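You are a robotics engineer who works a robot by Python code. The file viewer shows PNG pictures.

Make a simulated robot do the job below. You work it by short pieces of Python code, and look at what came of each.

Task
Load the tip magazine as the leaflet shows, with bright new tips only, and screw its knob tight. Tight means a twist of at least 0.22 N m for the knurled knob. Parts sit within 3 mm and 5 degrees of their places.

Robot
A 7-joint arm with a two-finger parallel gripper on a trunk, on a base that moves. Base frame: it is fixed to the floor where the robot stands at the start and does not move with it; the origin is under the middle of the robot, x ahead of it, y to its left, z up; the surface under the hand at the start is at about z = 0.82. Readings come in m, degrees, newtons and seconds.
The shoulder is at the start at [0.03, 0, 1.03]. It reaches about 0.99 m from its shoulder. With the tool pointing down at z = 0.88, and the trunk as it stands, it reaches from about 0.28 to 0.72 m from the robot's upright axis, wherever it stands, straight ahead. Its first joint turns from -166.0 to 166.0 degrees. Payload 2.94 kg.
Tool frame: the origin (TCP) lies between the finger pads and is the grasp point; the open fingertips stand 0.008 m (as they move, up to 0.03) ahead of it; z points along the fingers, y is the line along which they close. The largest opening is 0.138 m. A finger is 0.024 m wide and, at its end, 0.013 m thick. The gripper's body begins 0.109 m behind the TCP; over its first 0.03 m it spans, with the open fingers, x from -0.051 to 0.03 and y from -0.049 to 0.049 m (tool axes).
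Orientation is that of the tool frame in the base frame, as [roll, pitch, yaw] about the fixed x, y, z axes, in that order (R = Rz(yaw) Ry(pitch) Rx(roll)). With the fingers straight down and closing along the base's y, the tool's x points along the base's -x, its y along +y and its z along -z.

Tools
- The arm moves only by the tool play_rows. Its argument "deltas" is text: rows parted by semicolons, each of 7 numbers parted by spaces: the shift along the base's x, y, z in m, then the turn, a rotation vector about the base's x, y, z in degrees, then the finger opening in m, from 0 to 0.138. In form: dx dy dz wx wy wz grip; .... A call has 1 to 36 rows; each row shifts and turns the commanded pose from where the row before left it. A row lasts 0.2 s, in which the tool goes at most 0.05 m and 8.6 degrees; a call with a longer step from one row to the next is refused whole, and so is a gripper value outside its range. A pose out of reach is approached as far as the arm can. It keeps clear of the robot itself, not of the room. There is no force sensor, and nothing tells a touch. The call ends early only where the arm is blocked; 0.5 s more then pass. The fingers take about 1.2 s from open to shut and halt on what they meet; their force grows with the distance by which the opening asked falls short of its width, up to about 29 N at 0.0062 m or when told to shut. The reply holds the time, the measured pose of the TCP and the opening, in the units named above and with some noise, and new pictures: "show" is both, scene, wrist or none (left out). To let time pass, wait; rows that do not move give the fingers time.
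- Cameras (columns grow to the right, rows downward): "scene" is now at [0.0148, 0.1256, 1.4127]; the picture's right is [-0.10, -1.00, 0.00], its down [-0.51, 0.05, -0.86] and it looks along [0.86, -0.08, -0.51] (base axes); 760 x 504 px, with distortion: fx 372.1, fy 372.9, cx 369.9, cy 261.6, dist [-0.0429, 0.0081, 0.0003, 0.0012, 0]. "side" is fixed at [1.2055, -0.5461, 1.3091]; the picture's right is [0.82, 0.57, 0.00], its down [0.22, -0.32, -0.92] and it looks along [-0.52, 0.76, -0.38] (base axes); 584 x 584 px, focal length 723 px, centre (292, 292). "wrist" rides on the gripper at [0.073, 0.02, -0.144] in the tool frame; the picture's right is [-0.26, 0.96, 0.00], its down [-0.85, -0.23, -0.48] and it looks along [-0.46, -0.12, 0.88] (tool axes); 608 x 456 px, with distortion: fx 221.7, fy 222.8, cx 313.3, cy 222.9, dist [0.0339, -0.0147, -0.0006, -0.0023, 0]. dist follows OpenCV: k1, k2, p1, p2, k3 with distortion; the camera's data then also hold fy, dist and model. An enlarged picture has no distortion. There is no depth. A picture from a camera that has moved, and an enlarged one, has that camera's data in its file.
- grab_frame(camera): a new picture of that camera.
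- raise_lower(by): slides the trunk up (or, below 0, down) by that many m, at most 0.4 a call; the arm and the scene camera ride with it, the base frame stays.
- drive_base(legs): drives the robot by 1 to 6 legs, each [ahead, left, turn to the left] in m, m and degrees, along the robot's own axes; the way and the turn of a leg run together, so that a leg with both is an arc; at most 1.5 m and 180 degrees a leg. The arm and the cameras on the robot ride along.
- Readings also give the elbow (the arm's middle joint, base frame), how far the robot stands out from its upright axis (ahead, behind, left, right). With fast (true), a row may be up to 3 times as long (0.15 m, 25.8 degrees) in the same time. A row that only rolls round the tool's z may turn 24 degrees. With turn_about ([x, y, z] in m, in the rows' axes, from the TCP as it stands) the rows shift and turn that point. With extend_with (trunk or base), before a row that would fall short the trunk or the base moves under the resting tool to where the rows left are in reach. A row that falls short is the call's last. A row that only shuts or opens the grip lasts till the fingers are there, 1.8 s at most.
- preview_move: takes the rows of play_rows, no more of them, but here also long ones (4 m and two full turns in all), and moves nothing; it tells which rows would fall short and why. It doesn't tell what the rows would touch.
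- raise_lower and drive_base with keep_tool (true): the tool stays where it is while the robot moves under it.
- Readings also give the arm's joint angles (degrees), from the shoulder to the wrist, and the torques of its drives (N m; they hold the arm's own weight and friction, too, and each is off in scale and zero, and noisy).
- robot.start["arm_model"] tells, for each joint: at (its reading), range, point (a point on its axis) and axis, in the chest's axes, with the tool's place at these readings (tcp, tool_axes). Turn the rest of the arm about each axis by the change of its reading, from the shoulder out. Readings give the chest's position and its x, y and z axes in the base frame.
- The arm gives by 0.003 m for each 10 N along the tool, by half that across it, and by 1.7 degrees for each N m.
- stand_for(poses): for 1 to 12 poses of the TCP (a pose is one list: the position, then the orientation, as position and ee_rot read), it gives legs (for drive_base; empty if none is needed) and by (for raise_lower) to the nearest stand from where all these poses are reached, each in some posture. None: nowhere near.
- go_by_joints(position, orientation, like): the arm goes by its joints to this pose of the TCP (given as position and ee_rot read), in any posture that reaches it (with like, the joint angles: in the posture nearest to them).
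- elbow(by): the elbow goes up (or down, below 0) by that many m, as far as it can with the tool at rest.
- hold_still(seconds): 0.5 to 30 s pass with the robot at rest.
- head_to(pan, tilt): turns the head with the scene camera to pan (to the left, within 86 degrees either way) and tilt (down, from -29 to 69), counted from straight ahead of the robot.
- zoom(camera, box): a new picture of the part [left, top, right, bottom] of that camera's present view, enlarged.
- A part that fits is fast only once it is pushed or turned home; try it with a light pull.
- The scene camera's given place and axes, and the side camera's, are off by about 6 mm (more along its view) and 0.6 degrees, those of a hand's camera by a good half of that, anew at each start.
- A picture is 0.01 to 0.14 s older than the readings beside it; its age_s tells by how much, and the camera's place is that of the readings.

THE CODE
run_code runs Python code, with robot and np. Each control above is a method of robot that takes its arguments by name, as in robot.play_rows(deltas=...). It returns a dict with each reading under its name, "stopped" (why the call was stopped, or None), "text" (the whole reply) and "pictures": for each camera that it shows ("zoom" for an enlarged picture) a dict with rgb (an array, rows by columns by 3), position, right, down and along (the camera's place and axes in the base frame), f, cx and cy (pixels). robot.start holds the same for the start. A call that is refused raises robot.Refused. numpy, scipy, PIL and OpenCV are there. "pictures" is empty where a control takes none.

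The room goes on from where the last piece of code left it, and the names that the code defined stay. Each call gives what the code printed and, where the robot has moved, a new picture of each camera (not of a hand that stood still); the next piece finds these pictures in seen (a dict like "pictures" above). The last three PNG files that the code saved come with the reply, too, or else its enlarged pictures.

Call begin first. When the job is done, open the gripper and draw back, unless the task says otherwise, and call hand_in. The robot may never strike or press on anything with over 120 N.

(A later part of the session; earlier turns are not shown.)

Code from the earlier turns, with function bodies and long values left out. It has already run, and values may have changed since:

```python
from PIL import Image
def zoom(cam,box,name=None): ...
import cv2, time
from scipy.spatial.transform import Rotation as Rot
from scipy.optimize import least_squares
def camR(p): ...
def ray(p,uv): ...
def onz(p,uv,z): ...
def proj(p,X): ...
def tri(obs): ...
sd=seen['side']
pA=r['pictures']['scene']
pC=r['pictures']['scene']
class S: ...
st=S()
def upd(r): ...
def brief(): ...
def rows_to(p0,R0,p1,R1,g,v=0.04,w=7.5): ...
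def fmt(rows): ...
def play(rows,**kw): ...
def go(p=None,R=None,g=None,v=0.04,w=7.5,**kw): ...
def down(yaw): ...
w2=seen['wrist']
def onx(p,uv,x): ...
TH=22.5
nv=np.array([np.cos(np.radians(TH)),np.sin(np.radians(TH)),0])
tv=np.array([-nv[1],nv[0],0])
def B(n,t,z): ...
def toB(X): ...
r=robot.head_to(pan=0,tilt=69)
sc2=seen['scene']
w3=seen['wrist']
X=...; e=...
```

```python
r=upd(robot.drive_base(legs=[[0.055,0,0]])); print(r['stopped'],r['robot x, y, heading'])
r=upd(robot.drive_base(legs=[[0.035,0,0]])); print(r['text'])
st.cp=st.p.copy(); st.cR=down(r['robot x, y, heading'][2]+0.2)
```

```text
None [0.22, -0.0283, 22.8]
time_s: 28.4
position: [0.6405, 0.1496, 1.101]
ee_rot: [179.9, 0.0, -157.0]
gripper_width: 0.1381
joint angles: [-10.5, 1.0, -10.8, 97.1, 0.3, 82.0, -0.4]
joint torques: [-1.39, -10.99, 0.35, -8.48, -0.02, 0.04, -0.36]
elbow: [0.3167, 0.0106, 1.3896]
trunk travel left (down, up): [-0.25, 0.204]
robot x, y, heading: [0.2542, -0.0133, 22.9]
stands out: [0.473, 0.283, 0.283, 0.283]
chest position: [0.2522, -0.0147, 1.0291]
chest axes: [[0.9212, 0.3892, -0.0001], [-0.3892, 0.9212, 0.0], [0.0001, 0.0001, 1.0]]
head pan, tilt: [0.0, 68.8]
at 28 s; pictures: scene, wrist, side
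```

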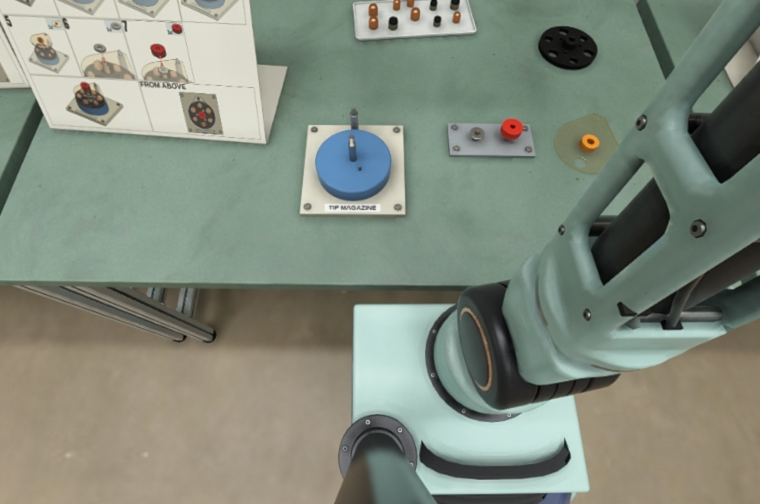

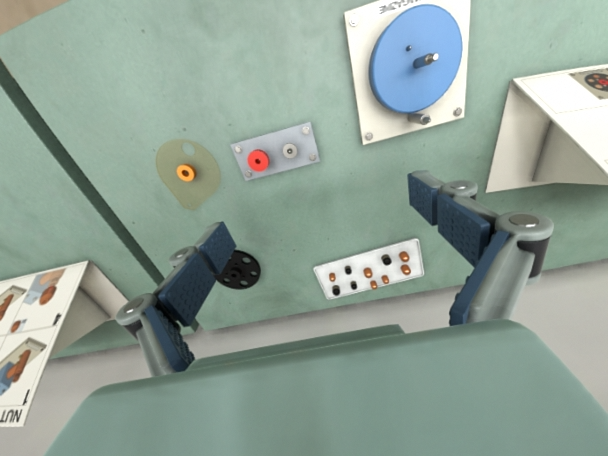

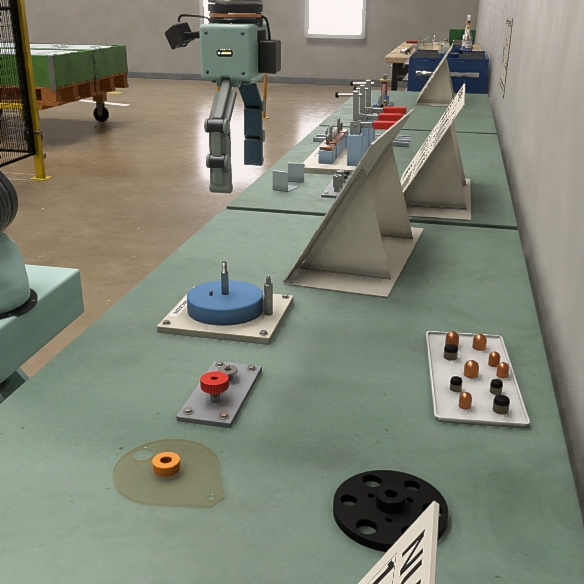

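```python
for i in range(6):
    r=upd(robot.hold_still(seconds=0.5)); g=robot.grab_frame(camera='wrist'); p=g['pictures']['wrist']
    print(r['position'],r['ee_rot'],r['gripper_width'],r['joint torques'],p['position'],p['along'],p['right'])
print(g.keys()); print(g['text'])
def ori(yaw=0,tilt=0):
    # bench-relative: tilt>0 leans the fingers away from the camera side; yaw about vertical
    return Rot.from_euler('z',TH+yaw,degrees=True)*Rot.from_euler('y',-tilt,degrees=True)*Rot.from_euler('xyz',[180,0,180],degrees=True)
def prev(p,R):
    rv=(R*st.cR.inv()).as_rotvec(degrees=True)
    return robot.preview_move(deltas=fmt([list(np.array(p)-st.cp)+list(rv)+[st.g]]))['text']
print(ori(0,20).apply([0,0,1]))
for p,R in [(B(0.874,-0.356,0.835),ori(0,0)),(B(0.874,-0.356,0.92),ori(0,0)),(B(0.977,0.038,0.835),ori(0,0)),(B(0.977,0.038,0.835),ori(0,15)),(B(0.977,0.038,0.835),ori(0,20)),(B(0.977,0.038,0.835),ori(0,25)),(B(0.573,0.067,0.87),ori(0,0)),(B(0.54,0.067,0.87),ori(0,20))]:
    print(toB(p),prev(p,R))
```

```text
[0.6404, 0.1496, 1.1011] [179.9, 0.0, -157.0] 0.1381 [-1.42, -10.62, 0.39, -8.84, 0.0, 0.05, -0.29] [0.5677 0.138  1.2465] [ 0.4702  0.0654 -0.8802] [-0.135   0.9908  0.0015]
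[0.6405, 0.1496, 1.1011] [179.9, 0.0, -157.0] 0.1381 [-1.24, -10.82, 0.24, -8.33, 0.01, 0.03, -0.27] [0.5677 0.138  1.2465] [ 0.4702  0.0654 -0.8802] [-0.135   0.9908  0.0015]
[0.6405, 0.1496, 1.1011] [179.9, 0.0, -157.0] 0.1381 [-1.2, -10.83, 0.46, -8.6, -0.02, 0.03, -0.31] [0.5677 0.138  1.2465] [ 0.4702  0.0654 -0.8802] [-0.135   0.9908  0.0015]
[0.6405, 0.1496, 1.1011] [179.9, 0.0, -157.0] 0.1381 [-1.44, -10.99, 0.33, -8.87, -0.03, 0.01, -0.28] [0.5677 0.138  1.2465] [ 0.4702  0.0654 -0.8802] [-0.135   0.9908  0.0015]
[0.6405, 0.1496, 1.1011] [179.9, 0.0, -157.0] 0.1381 [-1.13, -10.97, 0.41, -8.8, 0.0, 0.04, -0.31] [0.5677 0.138  1.2465] [ 0.4702  0.0654 -0.8802] [-0.135   0.9908  0.0015]
[0.6405, 0.1496, 1.1011] [179.9, 0.0, -157.0] 0.1381 [-1.33, -10.79, 0.17, -8.28, -0.03, 0.08, -0.28] [0.5677 0.138  1.2465] [ 0.4702  0.0654 -0.8802] [-0.135   0.9908  0.0015]
dict_keys(['stopped', 'text', 'taken', 'pictures'])
taken
[ 0.316   0.1309 -0.9397]
[ 0.874 -0.356  0.835] every row is in reach
[ 0.874 -0.356  0.92 ] every row is in reach
[0.977 0.038 0.835] would fall short: row 1 (row 1: the arm is stretched; short by 0.037 m and 0.0 degrees; no clear posture reaches the last pose from here; it does with the base 0.1 m ahead and 0.0 to the left; it does with the tool turned by [28.0, -12.0, 0.0] degrees about the base axes; with extend_with the robot looks for a place from which the rows are in reach)
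[0.977 0.038 0.835] every row is in reach
[0.977 0.038 0.835] every row is in reach
[0.977 0.038 0.835] every row is in reach
[0.573 0.067 0.87 ] every row is in reach
[0.54  0.067 0.87 ] every row is in reach
at 31 s; pictures: scene, wrist, side
```

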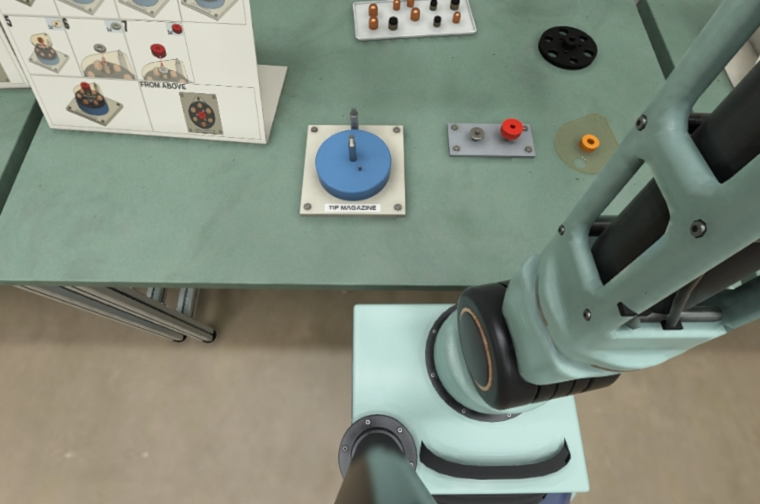

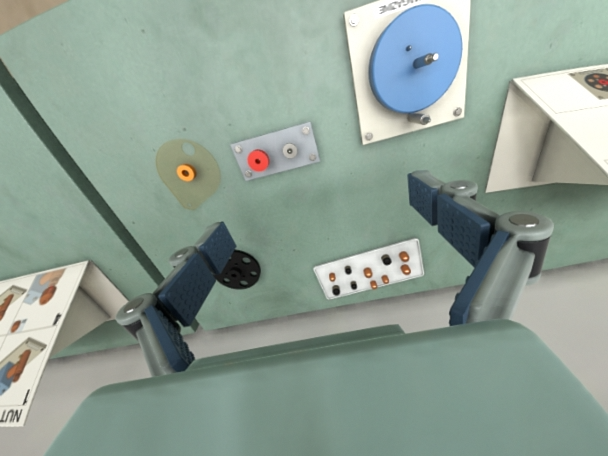

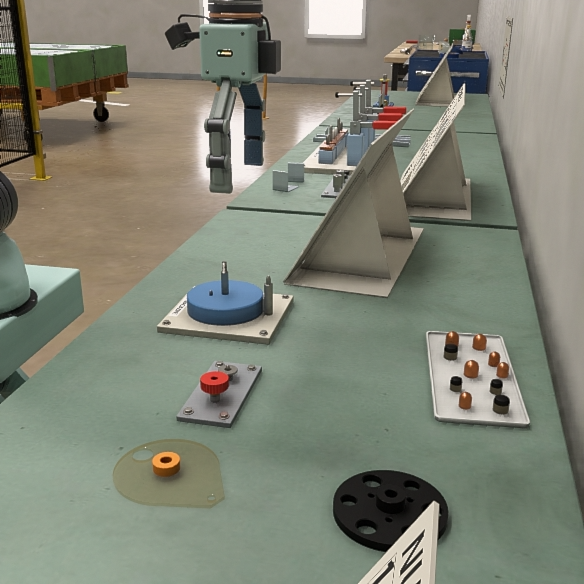

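```python
def settle(p=None,R=None,n=2,tol=0.0004,rtol=0.15):
    # closed loop on the measured pose
    for i in range(n):
        dp=p-st.p; dR=(R*st.R.inv())
        if np.linalg.norm(dp)<tol and np.degrees(dR.magnitude())<rtol: break
        go(st.cp+dp,dR*st.cR)
def grab(cam='wrist'): return robot.grab_frame(camera=cam)['pictures'][cam]
def zoomAt(cam,X,half,name=None,base=None):
    b=base if base is not None else grab(cam)
    uv=proj(b,X)[0]; d=np.linalg.norm(np.array(X)-b['position'])
    H,W=b['rgb'].shape[:2]
    hy=max(H/12,half/d*b['f']); hx=hy*W/H
    hx=min(hx,W/2); hy=min(hy,H/2)
    u=np.clip(uv[0],hx,W-hx); v=np.clip(uv[1],hy,H-hy)
    return zoom(cam,np.round([u-hx,v-hy,u+hx,v+hy]),name)
def mosaic(ims,name,cols=3,scale=1.0):
    ims=[i['rgb'] if isinstance(i,dict) else i for i in ims]
    h=max(i.shape[0] for i in ims);w=max(i.shape[1] for i in ims)
    rows=(len(ims)+cols-1)//cols
    M=np.zeros((h*rows,w*cols,3),np.uint8)
    for k,i in enumerate(ims): M[k//cols*h:k//cols*h+i.shape[0],k%cols*w:k%cols*w+i.shape[1]]=i
    if scale!=1: M=cv2.resize(M,None,fx=scale,fy=scale,interpolation=cv2.INTER_AREA)
    Image.fromarray(M).save(name)
views=[]
def view(tag,targets):
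    upd(robot.hold_still(seconds=0.5))
    b=grab('wrist')
    v=dict(tag=tag,p=st.p.copy(),R=st.R,cp=st.cp.copy(),cR=st.cR,base=b,q=st.q.copy(),z={})
    for k,(X,h) in targets.items(): v['z'][k]=zoomAt('wrist',X,h,base=b)
    views.append(v); return v
KP=B(0.642,-0.172,0.835)
tg={'kp':(KP,0.06)}
for yaw,tilt,dz in [(0,0,0.94),(60,0,0.93),(120,0,0.93),(-60,0,0.93),(-120,0,0.93),(0,20,0.92),(0,-20,0.92),(0,0,0.90)]:
    go(B(0.642,-0.172,dz),ori(yaw,tilt)); v=view('kp',tg); print(yaw,tilt,toB(st.p)-toB(st.cp),(st.R*st.cR.inv()).as_rotvec(degrees=True),st.q)
mosaic([v['z']['kp'] for v in views],'z1.png',cols=3,scale=0.7)
```

```text
0 0 [ 0.002  -0.0017  0.002 ] [ 0.016   0.223  -0.1002] [ -3.9   8.  -15.2 116.3   2.8  56.2 -12.2]
60 0 [0.0004 0.0001 0.0007] [ 0.1256  0.185  -0.1998] [  1.2   8.5  -9.2 117.5   1.7  54.1 -70.6]
120 0 [0.0005 0.0003 0.0007] [-0.1584  0.1222 -0.3   ] [   6.6    8.5   -3.2  117.5    0.5   54.2 -129.5]
-60 0 [ 0.001  -0.0006  0.0007] [-0.0976  0.2012 -0.0998] [ -7.4   8.9 -18.6 117.4   3.4  54.3  47.5]
-120 0 [ 0.001  -0.0004  0.001 ] [-0.0259 -0.1983  0.1   ] [-12.5   9.  -24.1 117.7   4.4  54.  106.4]
0 20 [-0.0005 -0.0012  0.0018] [ 0.0869  0.0358 -0.1658] [-10.7  -2.7 -22.8 135.6   6.5  27.5 -16.9]
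0 -20 [-0.0001 -0.0008  0.0016] [-0.0273  0.3132 -0.3344] [ -8.6  24.8 -21.1 101.    4.9  75.8 -13.5]
0 0 [ 0.0002 -0.0005  0.001 ] [ 0.2393  0.2068 -0.2003] [ -9.3  11.7 -21.3 119.9   6.   49.4 -14.8]
at 55 s; pictures: scene, wrist, side, z1.png
```

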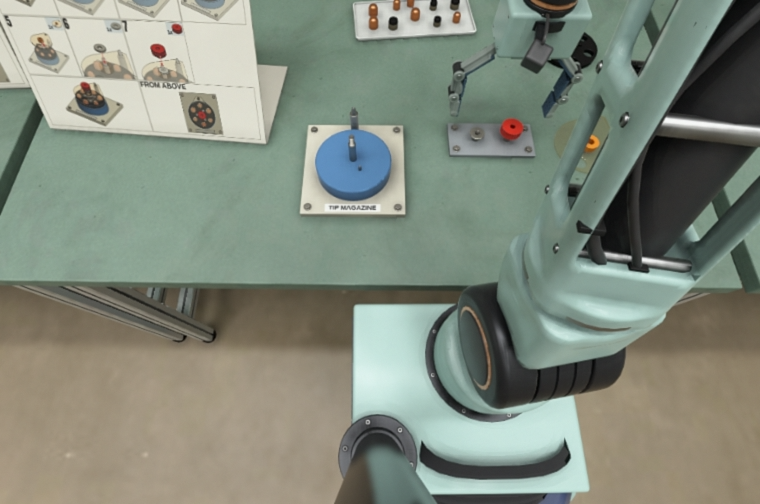

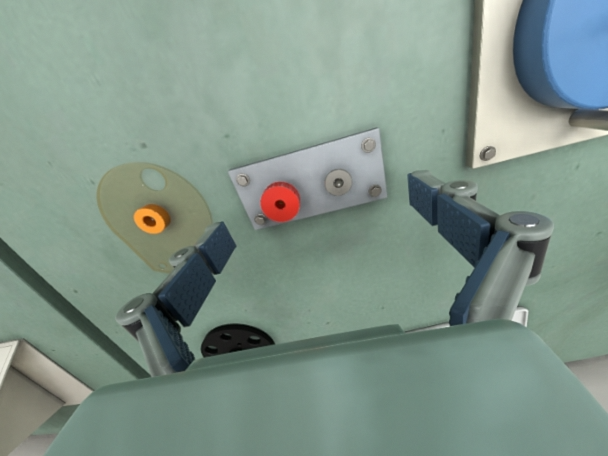

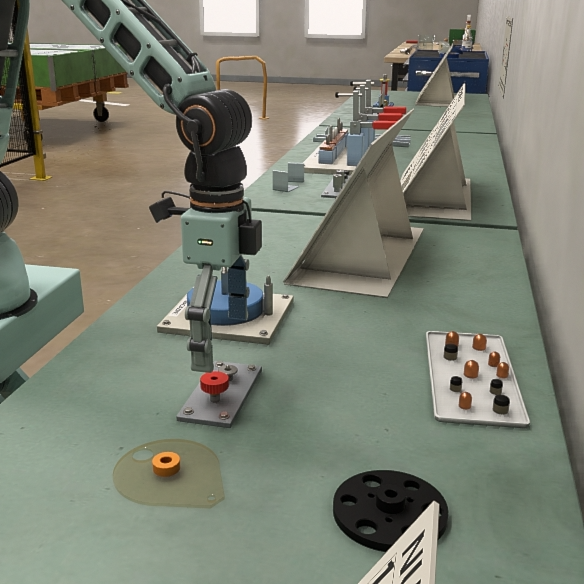

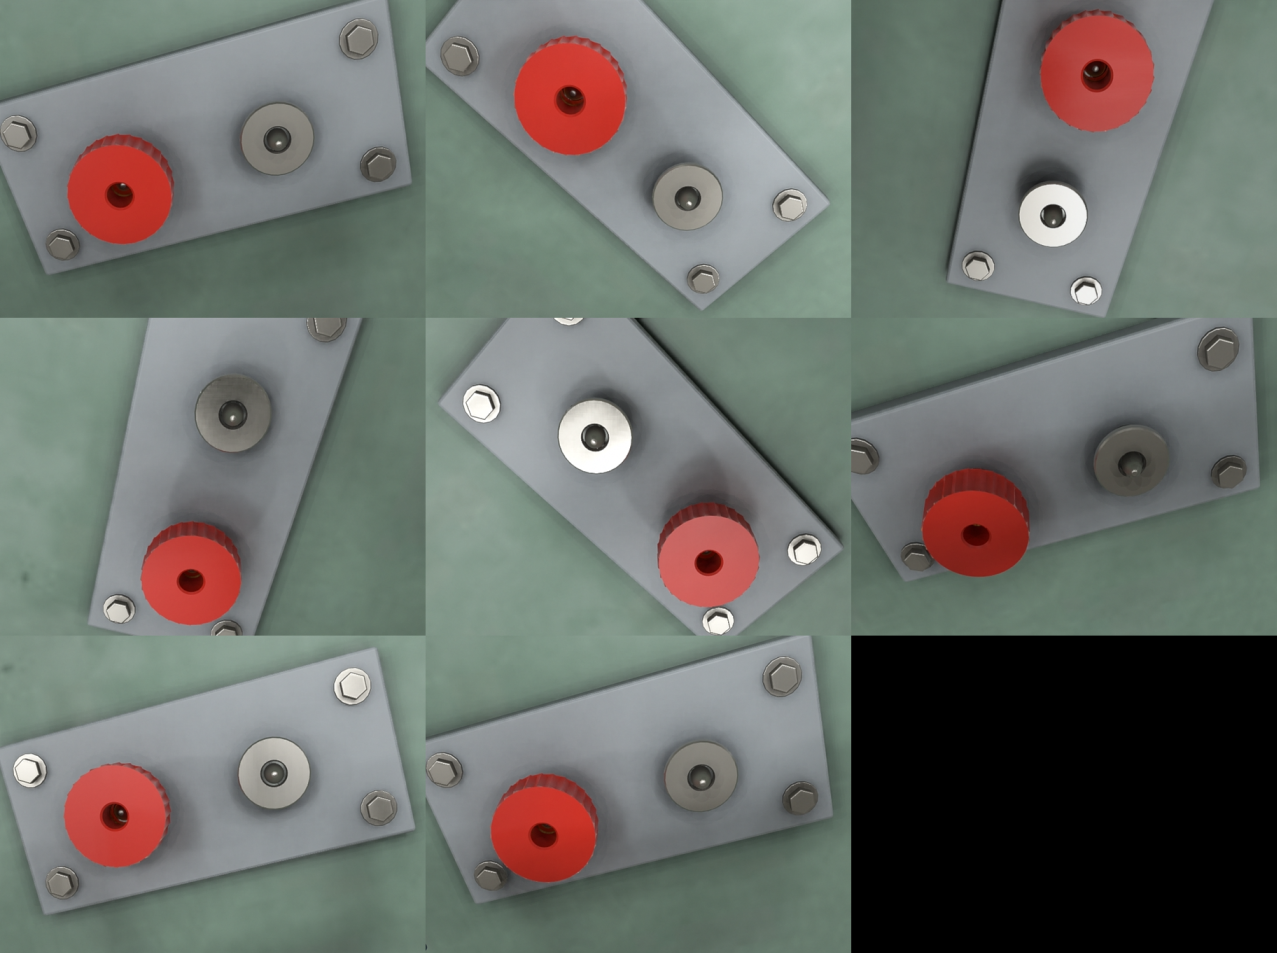

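```python
from scipy.ndimage import map_coordinates, gaussian_filter
def rect(p,C,half,res=0.0001):
    # plan view on the plane z=C[2]; picture up = +n, right = -t
    N=int(round(half/res)); a=np.arange(-N,N+1)*res
    U,V=np.meshgrid(a,a)
    X=np.array(C)[None,None,:]-U[...,None]*tv-V[...,None]*nv
    uv=projf(p,X.reshape(-1,3)).reshape(U.shape+(2,)).astype(np.float32)
    return cv2.remap(p['rgb'],uv[...,0],uv[...,1],cv2.INTER_CUBIC)
def projf(p,X):
    Xc=(np.atleast_2d(X)-np.array(p['position']))@camR(p)
    x=Xc[:,0]/Xc[:,2];y=Xc[:,1]/Xc[:,2]
    if p.get('dist') is not None:
        k1,k2,p1,p2,k3=p['dist'];r2=x*x+y*y;f=1+k1*r2+k2*r2*r2+k3*r2**3
        x,y=x*f+2*p1*x*y+p2*(r2+2*x*x),y*f+p1*(r2+2*y*y)+2*p2*x*y
    return np.stack([p['f']*x+p['cx'],p.get('fy',p['f'])*y+p['cy']],1)
def sample(p,X,sig=0.7):
    key='_g%s'%sig
    if key not in p: p[key]=np.stack([gaussian_filter(p['rgb'][...,c].astype(float),sig) for c in range(3)],-1)
    sh=X.shape[:-1]; uv=projf(p,X.reshape(-1,3))
    out=np.stack([map_coordinates(p[key][...,c],[uv[:,1],uv[:,0]],order=1,cval=np.nan) for c in range(3)],-1)
    return out.reshape(sh+(3,))
def fitcirc(p,C,r,dr=0.001,fixr=False,arc=None,it=2,sign=0,tol=0.00012,minstr=0):
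    # fit a level circle at height C[2]; arc=(centre angle, half width) in degrees, base axes
    C=np.array(C,float); rng=np.random.default_rng(0)
    th=np.radians(np.arange(0,360,3.)) if arc is None else np.radians(np.arange(arc[0]-arc[1],arc[0]+arc[1],2.))
    D=np.stack([np.cos(th),np.sin(th),0*th],1); r0=r
    for k in range(it):
        s=np.arange(-dr,dr+1e-9,0.00004)
        X=C+D[:,None,:]*(r+s)[None,:,None]
        I=sample(p,X); G=np.gradient(I,axis=1)
        M=np.linalg.norm(G,axis=2) if sign==0 else np.maximum(0,sign*G.sum(2))
        M=np.nan_to_num(M)
        P=[];idx=[]
        for i in range(len(th)):
            m=M[i]; pk=[j for j in range(2,len(s)-2) if m[j]>=m[j-1] and m[j]>m[j+1] and m[j]>0.45*m.max() and m[j]>minstr]
            for j in pk:
                o=0.5*(m[j-1]-m[j+1])/(m[j-1]-2*m[j]+m[j+1]-1e-12)
                P.append((C+D[i]*(r+s[j]+o*0.00004))[:2]); idx.append(i)
        P=np.array(P)
        if len(P)<8: return None
        best=None
        for n in range(300):
            a=P[rng.choice(len(P),3,replace=False)]
            try: sol=np.linalg.solve(np.c_[2*(a-C[:2]),np.ones(3)],((a-C[:2])**2).sum(1))
            except: continue
            c=sol[:2]+C[:2]; rr=np.sqrt(max(0,sol[2]+sol[:2]@sol[:2]))
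            if abs(rr-r0)>(0.0003 if fixr else dr): continue
            e=np.abs(np.linalg.norm(P-c,axis=1)-(rr)); sc_=np.maximum(0,1-(e/tol)**2).sum()
            if best is None or sc_>best[0]: best=(sc_,c,rr)
        if best is None: return None
        _,c,rr=best
        for n in range(3):
            e=np.abs(np.linalg.norm(P-c,axis=1)-rr); Q=P[e<tol*1.3]
            if len(Q)<5: return None
            if fixr and n>0:
                c=least_squares(lambda x:(np.linalg.norm(Q-x,axis=1)-r0)*1e3,c).x; rr=r0
            else:
                x=least_squares(lambda x:(np.linalg.norm(Q-x[:2],axis=1)-x[2])*1e3,[c[0],c[1],rr]).x; c=x[:2];rr=x[2]
        C=np.array([c[0],c[1],C[2]]); r=rr; dr=min(dr,0.0006)
    return dict(C=C,r=r,frac=len(Q)/len(th),uv=projf(p,C)[0],Q=Q)
kh=[(120,194),(570,99),(1097,75),(190,580),(708,562),(976,534),(115,816),(543,835)]
wh=[(277,139),(688,198),(1053,215),(233,414),(595,437),(1131,462),(274,773),(702,778)]
H0=views[0]['z']['kp']['rgb'].shape; print(H0)
def mpx(k,uv,sc=0.7,cols=3): return (uv[0]/sc-k%cols*H0[1],uv[1]/sc-k//cols*H0[0])
Xk,e=tri([(views[k]['z']['kp'],mpx(k,kh[k])) for k in range(8)]);print(toB(Xk),np.round(e,4))
Xw,e=tri([(views[k]['z']['kp'],mpx(k,wh[k])) for k in range(8)]);print(toB(Xw),np.round(e,4))
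ims=[]
for k in range(8):
    p=views[k]['z']['kp']
    ims.append(rect(p,onz(p,mpx(k,kh[k]),Xk[2]),0.02,0.00015))
for k in range(8):
    p=views[k]['z']['kp']
    ims.append(rect(p,onz(p,mpx(k,wh[k]),Xw[2]),0.02,0.00015))
mosaic(ims,'z1.png',cols=4)
```

```text
(454, 608, 3)
[ 0.6408 -0.2061  0.855 ] [0.0015 0.0017 0.0013 0.0017 0.0023 0.002  0.0011 0.0003]
[ 0.6411 -0.1487  0.8376] [0.0012 0.0018 0.0019 0.002  0.0025 0.0016 0.0013 0.0005]
at 55 s; pictures: z1.png
```

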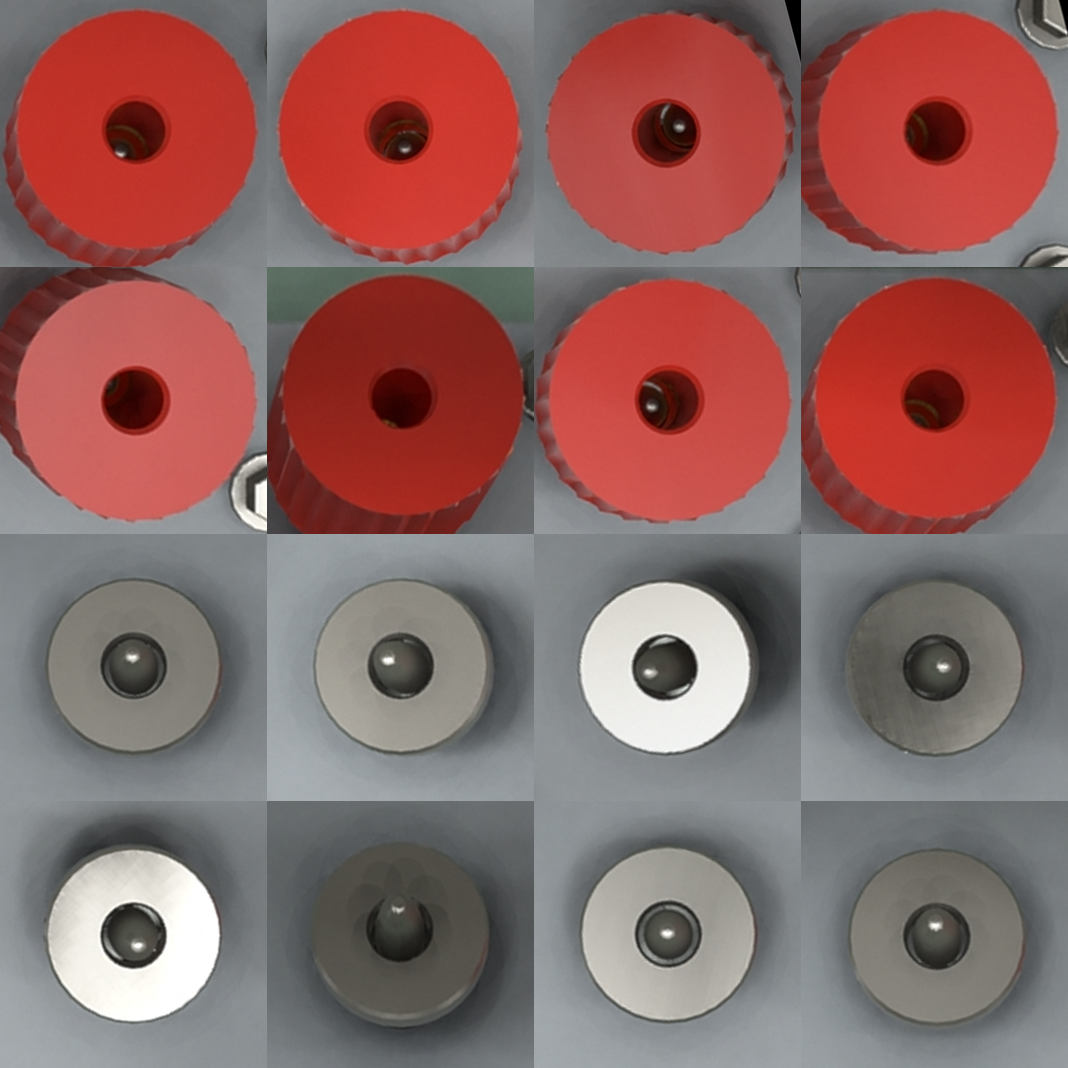

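```python
MG=B(0.573,0.063,0.865)
tg={'mg':(MG,0.085),'sp':(B(0.567,0.063,0.885),0.035),'post':(B(0.645,0.063,0.89),0.025)}
go(B(0.62,-0.12,0.98),ori(0,0))
i0=len(views)
for yaw,tilt,n,t,z in [(0,0,0.60,0.063,0.97),(60,0,0.58,0.05,0.96),(120,0,0.58,0.05,0.96),(-60,0,0.58,0.05,0.96),(-110,0,0.58,0.04,0.96),(0,15,0.57,0.05,0.95)]:
    go(B(n,t,z),ori(yaw,tilt)); v=view('mg',tg); print(yaw,tilt,toB(st.p)-toB(st.cp),(st.R*st.cR.inv()).as_rotvec(degrees=True),st.q)
mosaic([v['z']['mg'] for v in views[i0:]],'z1.png',cols=3,scale=0.7)
mosaic([v['z']['sp'] for v in views[i0:]],'z2.png',cols=3,scale=0.7)
mosaic([v['z']['post'] for v in views[i0:]],'z3.png',cols=3,scale=0.7)
```

```text
0 0 [-0.0009 -0.0013  0.0005] [ 0.3315  0.2452 -0.1003] [ 40.7  12.7  74.1 115.5 -13.6  61.5  40.2]
60 0 [ 0.0011 -0.0007  0.0004] [ 0.0991 -0.0134 -0.4   ] [ 53.5  23.9  93.3 120.2 -26.6  63.8  -6.6]
120 0 [-0.     -0.001   0.0007] [ 0.0793 -0.0609  0.    ] [ 49.5  40.9 100.3 120.4 -42.1  73.5 -51.3]
-60 0 [ 0.0003 -0.0011  0.0006] [ 0.2013  0.0973 -0.3002] [ 40.8   3.5  68.4 120.5  -3.6  58.1  90.1]
-110 0 [ 0.001  -0.0014  0.0019] [ 0.1083 -0.1956 -0.2002] [ 37.1   1.6  62.5 121.2  -1.8  58.  136.8]
0 15 [-0.0008  0.0013 -0.0003] [ 0.2679  0.1104 -0.1224] [ 65.9  27.  113.4 133.8 -45.1  55.3  74.2]
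at 78 s; pictures: scene, wrist, side, z1.png, z2.png, z3.png
```

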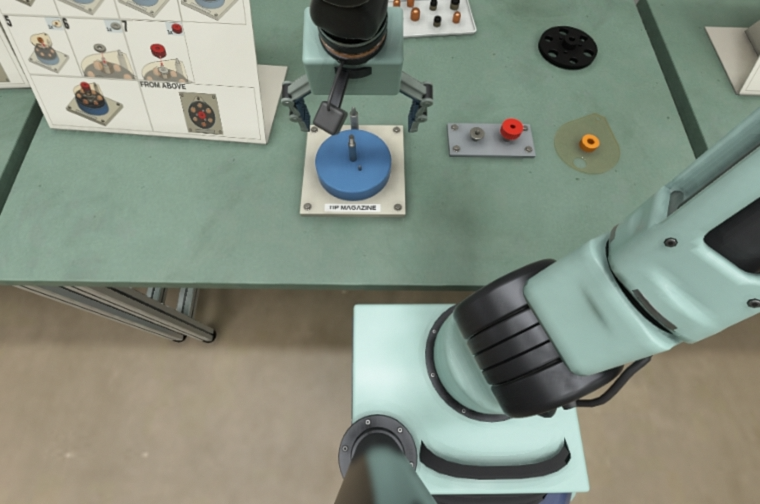

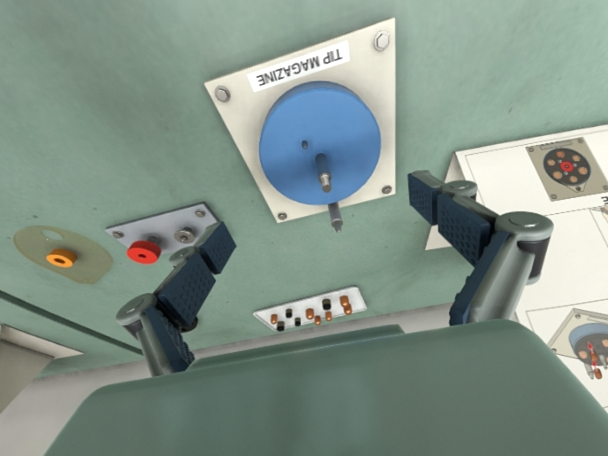

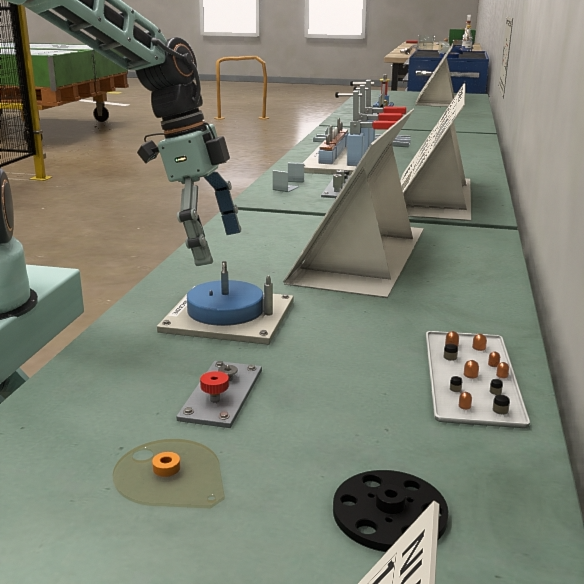

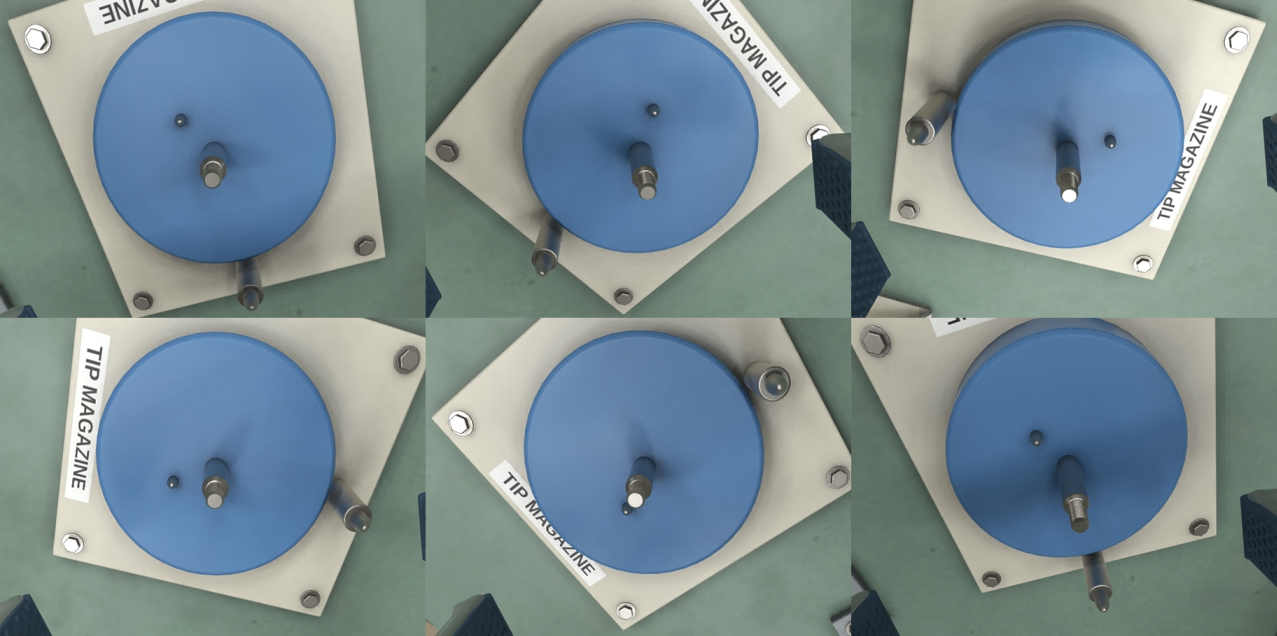

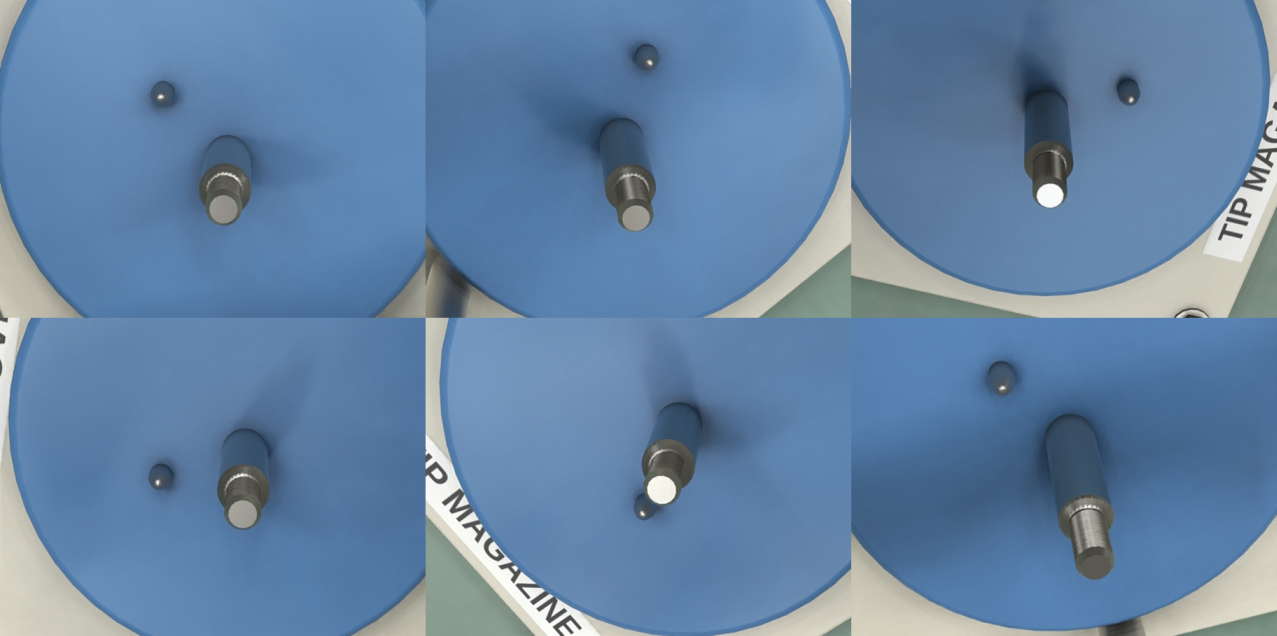

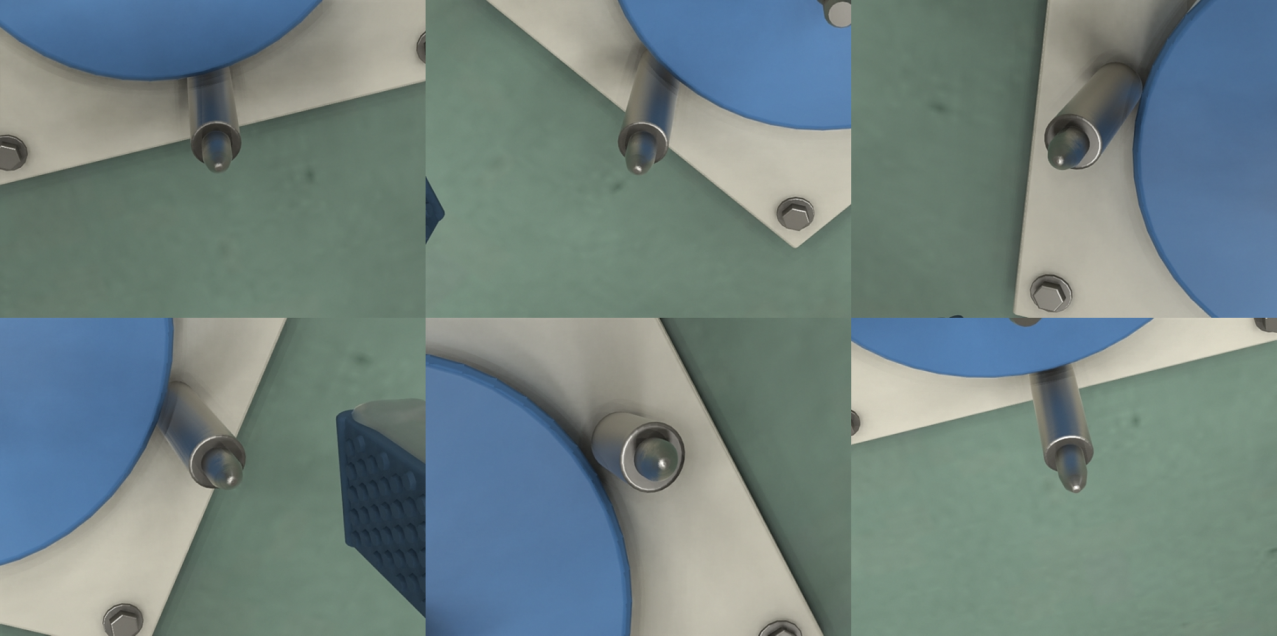

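```python
go(B(0.60,-0.05,0.99),ori(0,0))
CV=B(0.635,-0.347,0.825); DS=B(0.874,-0.356,0.83)
i1=len(views)
for yaw,tilt,n,t,z in [(0,0,0.66,-0.345,0.93),(70,0,0.635,-0.34,0.92),(-70,0,0.635,-0.345,0.92),(-130,0,0.635,-0.345,0.92)]:
    go(B(n,t,z),ori(yaw,tilt)); v=view('cv',{'cv':(CV,0.085),'hub':(CV+[0,0,0.01],0.02),'kp':(KP,0.05)}); print(yaw,tilt,toB(st.p)-toB(st.cp),(st.R*st.cR.inv()).as_rotvec(degrees=True),st.q)
mosaic([v['z']['cv'] for v in views[i1:]],'z1.png',cols=2)
i2=len(views)
go(B(0.75,-0.33,0.94),ori(-30,0))
for yaw,tilt,n,t,z in [(-70,0,0.86,-0.345,0.92),(0,0,0.87,-0.345,0.91),(70,0,0.86,-0.345,0.92),(130,0,0.86,-0.345,0.92)]:
    go(B(n,t,z),ori(yaw,tilt)); v=view('ds',{'ds':(DS,0.065),'hub':(DS+[0,0,0.01],0.03)}); print(yaw,tilt,toB(st.p)-toB(st.cp),(st.R*st.cR.inv()).as_rotvec(degrees=True),st.q)
mosaic([v['z']['ds'] for v in views[i2:]],'z2.png',cols=2)
```

```text
0 0 [-0.     -0.0007 -0.0001] [ 0.2547  0.4302 -0.001 ] [ 86.   58.3  90.9 102.4 -58.4  84.4  15.5]
70 0 [ 0.0005 -0.0003  0.0006] [ 0.0914  0.2041 -0.0998] [ 89.   68.7  99.8 108.1 -66.5  92.2 -48. ]
-70 0 [-0.0002  0.001   0.0012] [ 0.0614 -0.215   0.0002] [ 89.9  45.2  82.1 108.1 -47.8  71.6  78.3]
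-130 0 [-0.0006  0.0011 -0.0003] [-0.0907 -0.286  -0.2   ] [ 85.9  34.7  70.9 108.2 -36.9  64.1 129.9]
-70 0 [-0.0008  0.001  -0.0002] [-0.0674  0.0738 -0.2   ] [ 46.3  63.4  66.2  53.  -54.9  89.   71.2]
0 0 [-0.0012 -0.0002 -0.0008] [ 0.0925  0.038  -0.3   ] [ 45.8  68.6  74.2  50.  -63.6  92.4   2.4]
70 0 [ 0.0005 -0.     -0.0002] [ 0.1959  0.1078 -0.4998] [ 48.2  69.8  80.6  52.7 -68.1  95.1 -65.5]
130 0 [ 0.0007 -0.0002 -0.0005] [-0.3122  0.0501 -0.1003] [  48.3   71.5   84.4   52.6  -72.1   97.  -125. ]
at 105 s; pictures: scene, wrist, side, z1.png, z2.png
```

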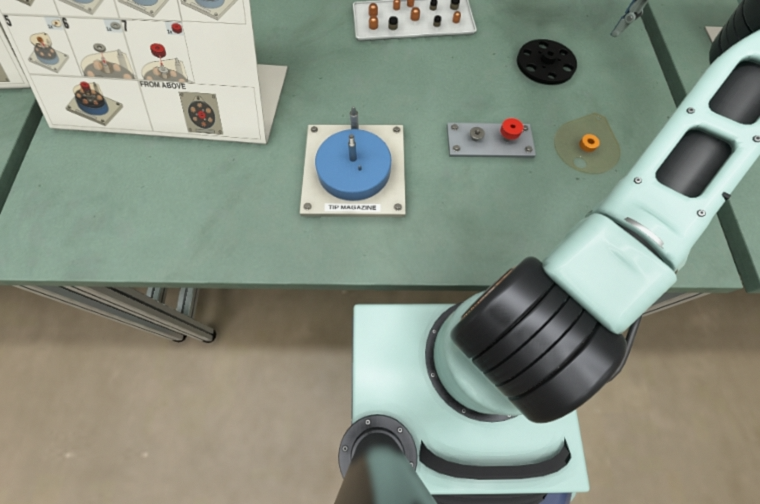

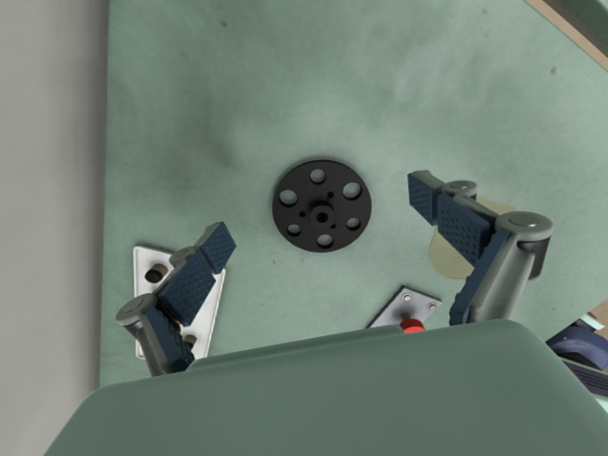

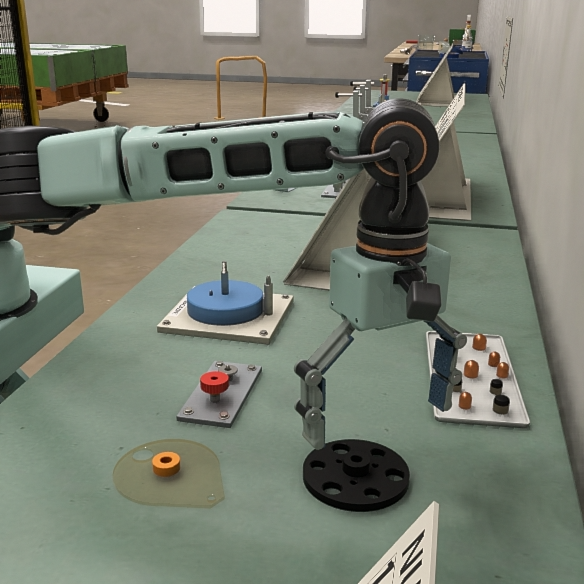

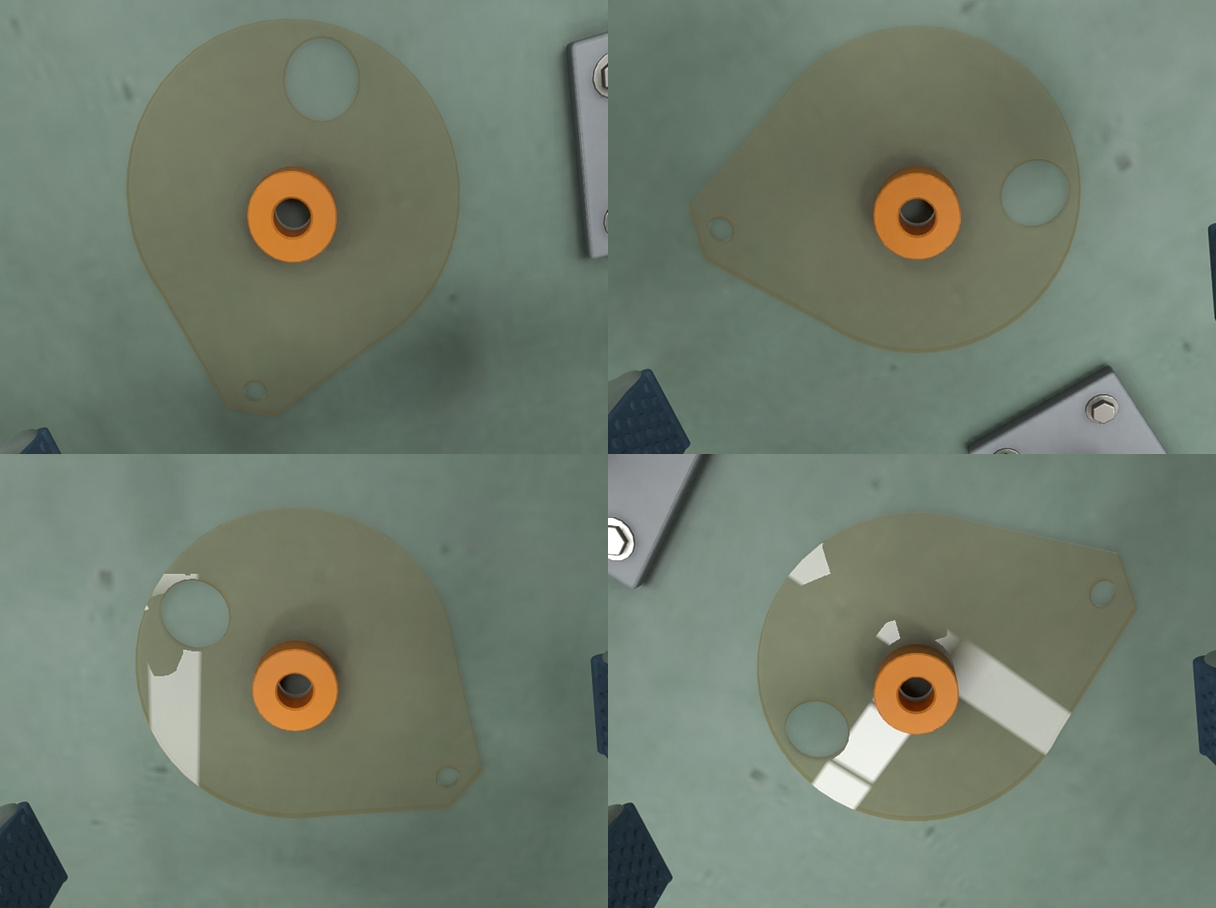

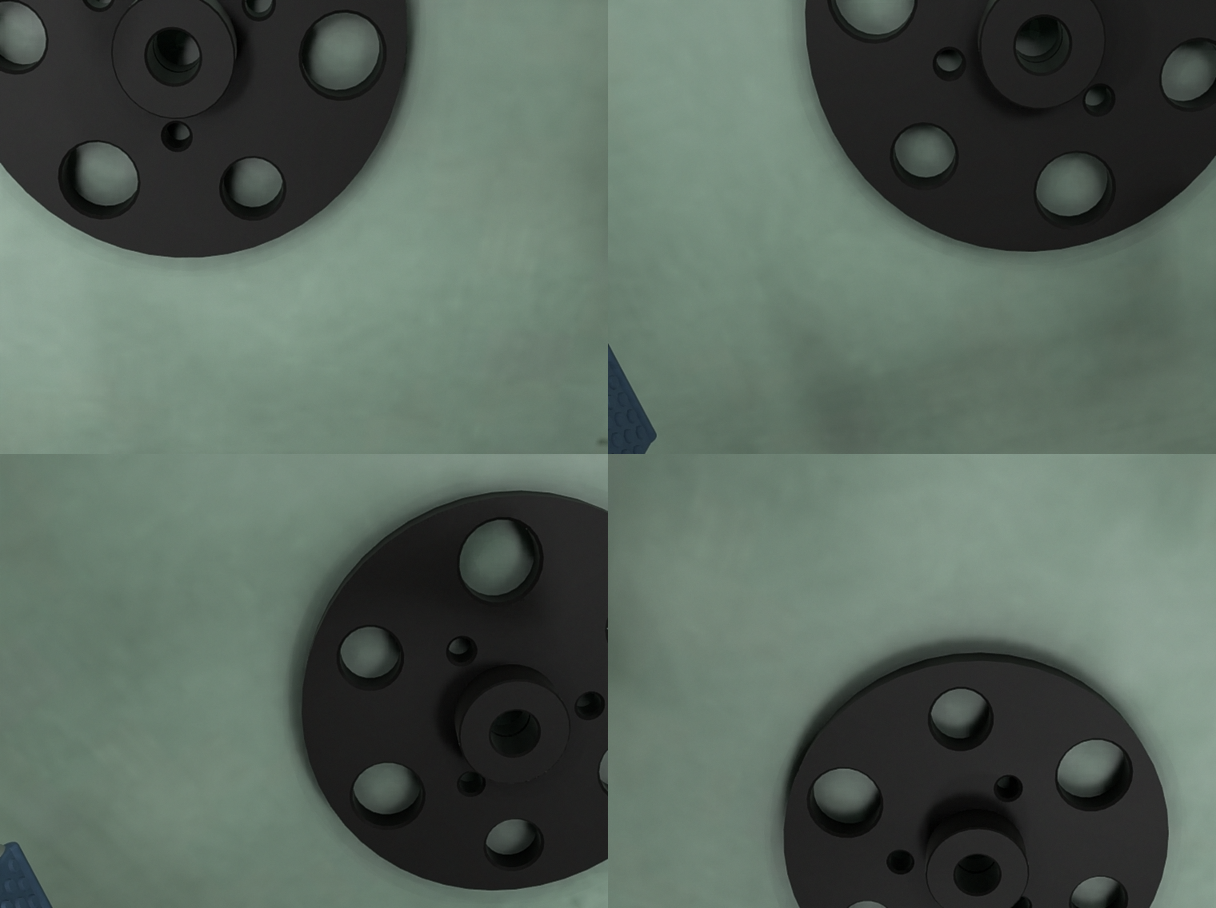

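```python
print(st.r['elbow'],toB(np.array(st.r['elbow'])))
r=upd(robot.elbow(by=0.12)); print(r['text'])
mosaic([v['base'] for v in views[i1:]],'z1.png',cols=3,scale=0.7)
for v in views[i1:]: print(toB(v['p']))
```

```text
[0.6048, -0.1195, 1.1399] [ 0.513  -0.3419  1.1399]
time_s: 107.7
position: [0.9275, 0.0105, 0.9196]
ee_rot: [179.8, -0.1, -27.6]
gripper_width: 0.1381
joint angles: [24.8, 50.1, 7.1, 52.7, -5.8, 77.6, -148.5]
joint torques: [-1.08, -23.51, 1.34, -8.73, -0.09, 0.13, -0.26]
elbow: [0.578, -0.008, 1.2345]
out of reach, approached as far as the arm can: row 1
trunk travel left (down, up): [-0.25, 0.204]
robot x, y, heading: [0.2543, -0.0133, 22.9]
stands out: [0.707, 0.283, 0.283, 0.329]
chest position: [0.2532, -0.0147, 1.0294]
chest axes: [[0.9212, 0.3891, 0.0], [-0.3891, 0.9212, 0.0001], [0.0, -0.0001, 1.0]]
head pan, tilt: [0.0, 68.8]
[ 0.66   -0.3457  0.9299]
[ 0.6355 -0.3403  0.9206]
[ 0.6348 -0.344   0.9212]
[ 0.6344 -0.3439  0.9197]
[ 0.8592 -0.344   0.9198]
[ 0.8688 -0.3452  0.9092]
[ 0.8605 -0.345   0.9198]
[ 0.8607 -0.3452  0.9195]
at 108 s; pictures: scene, wrist, side, z1.png
```

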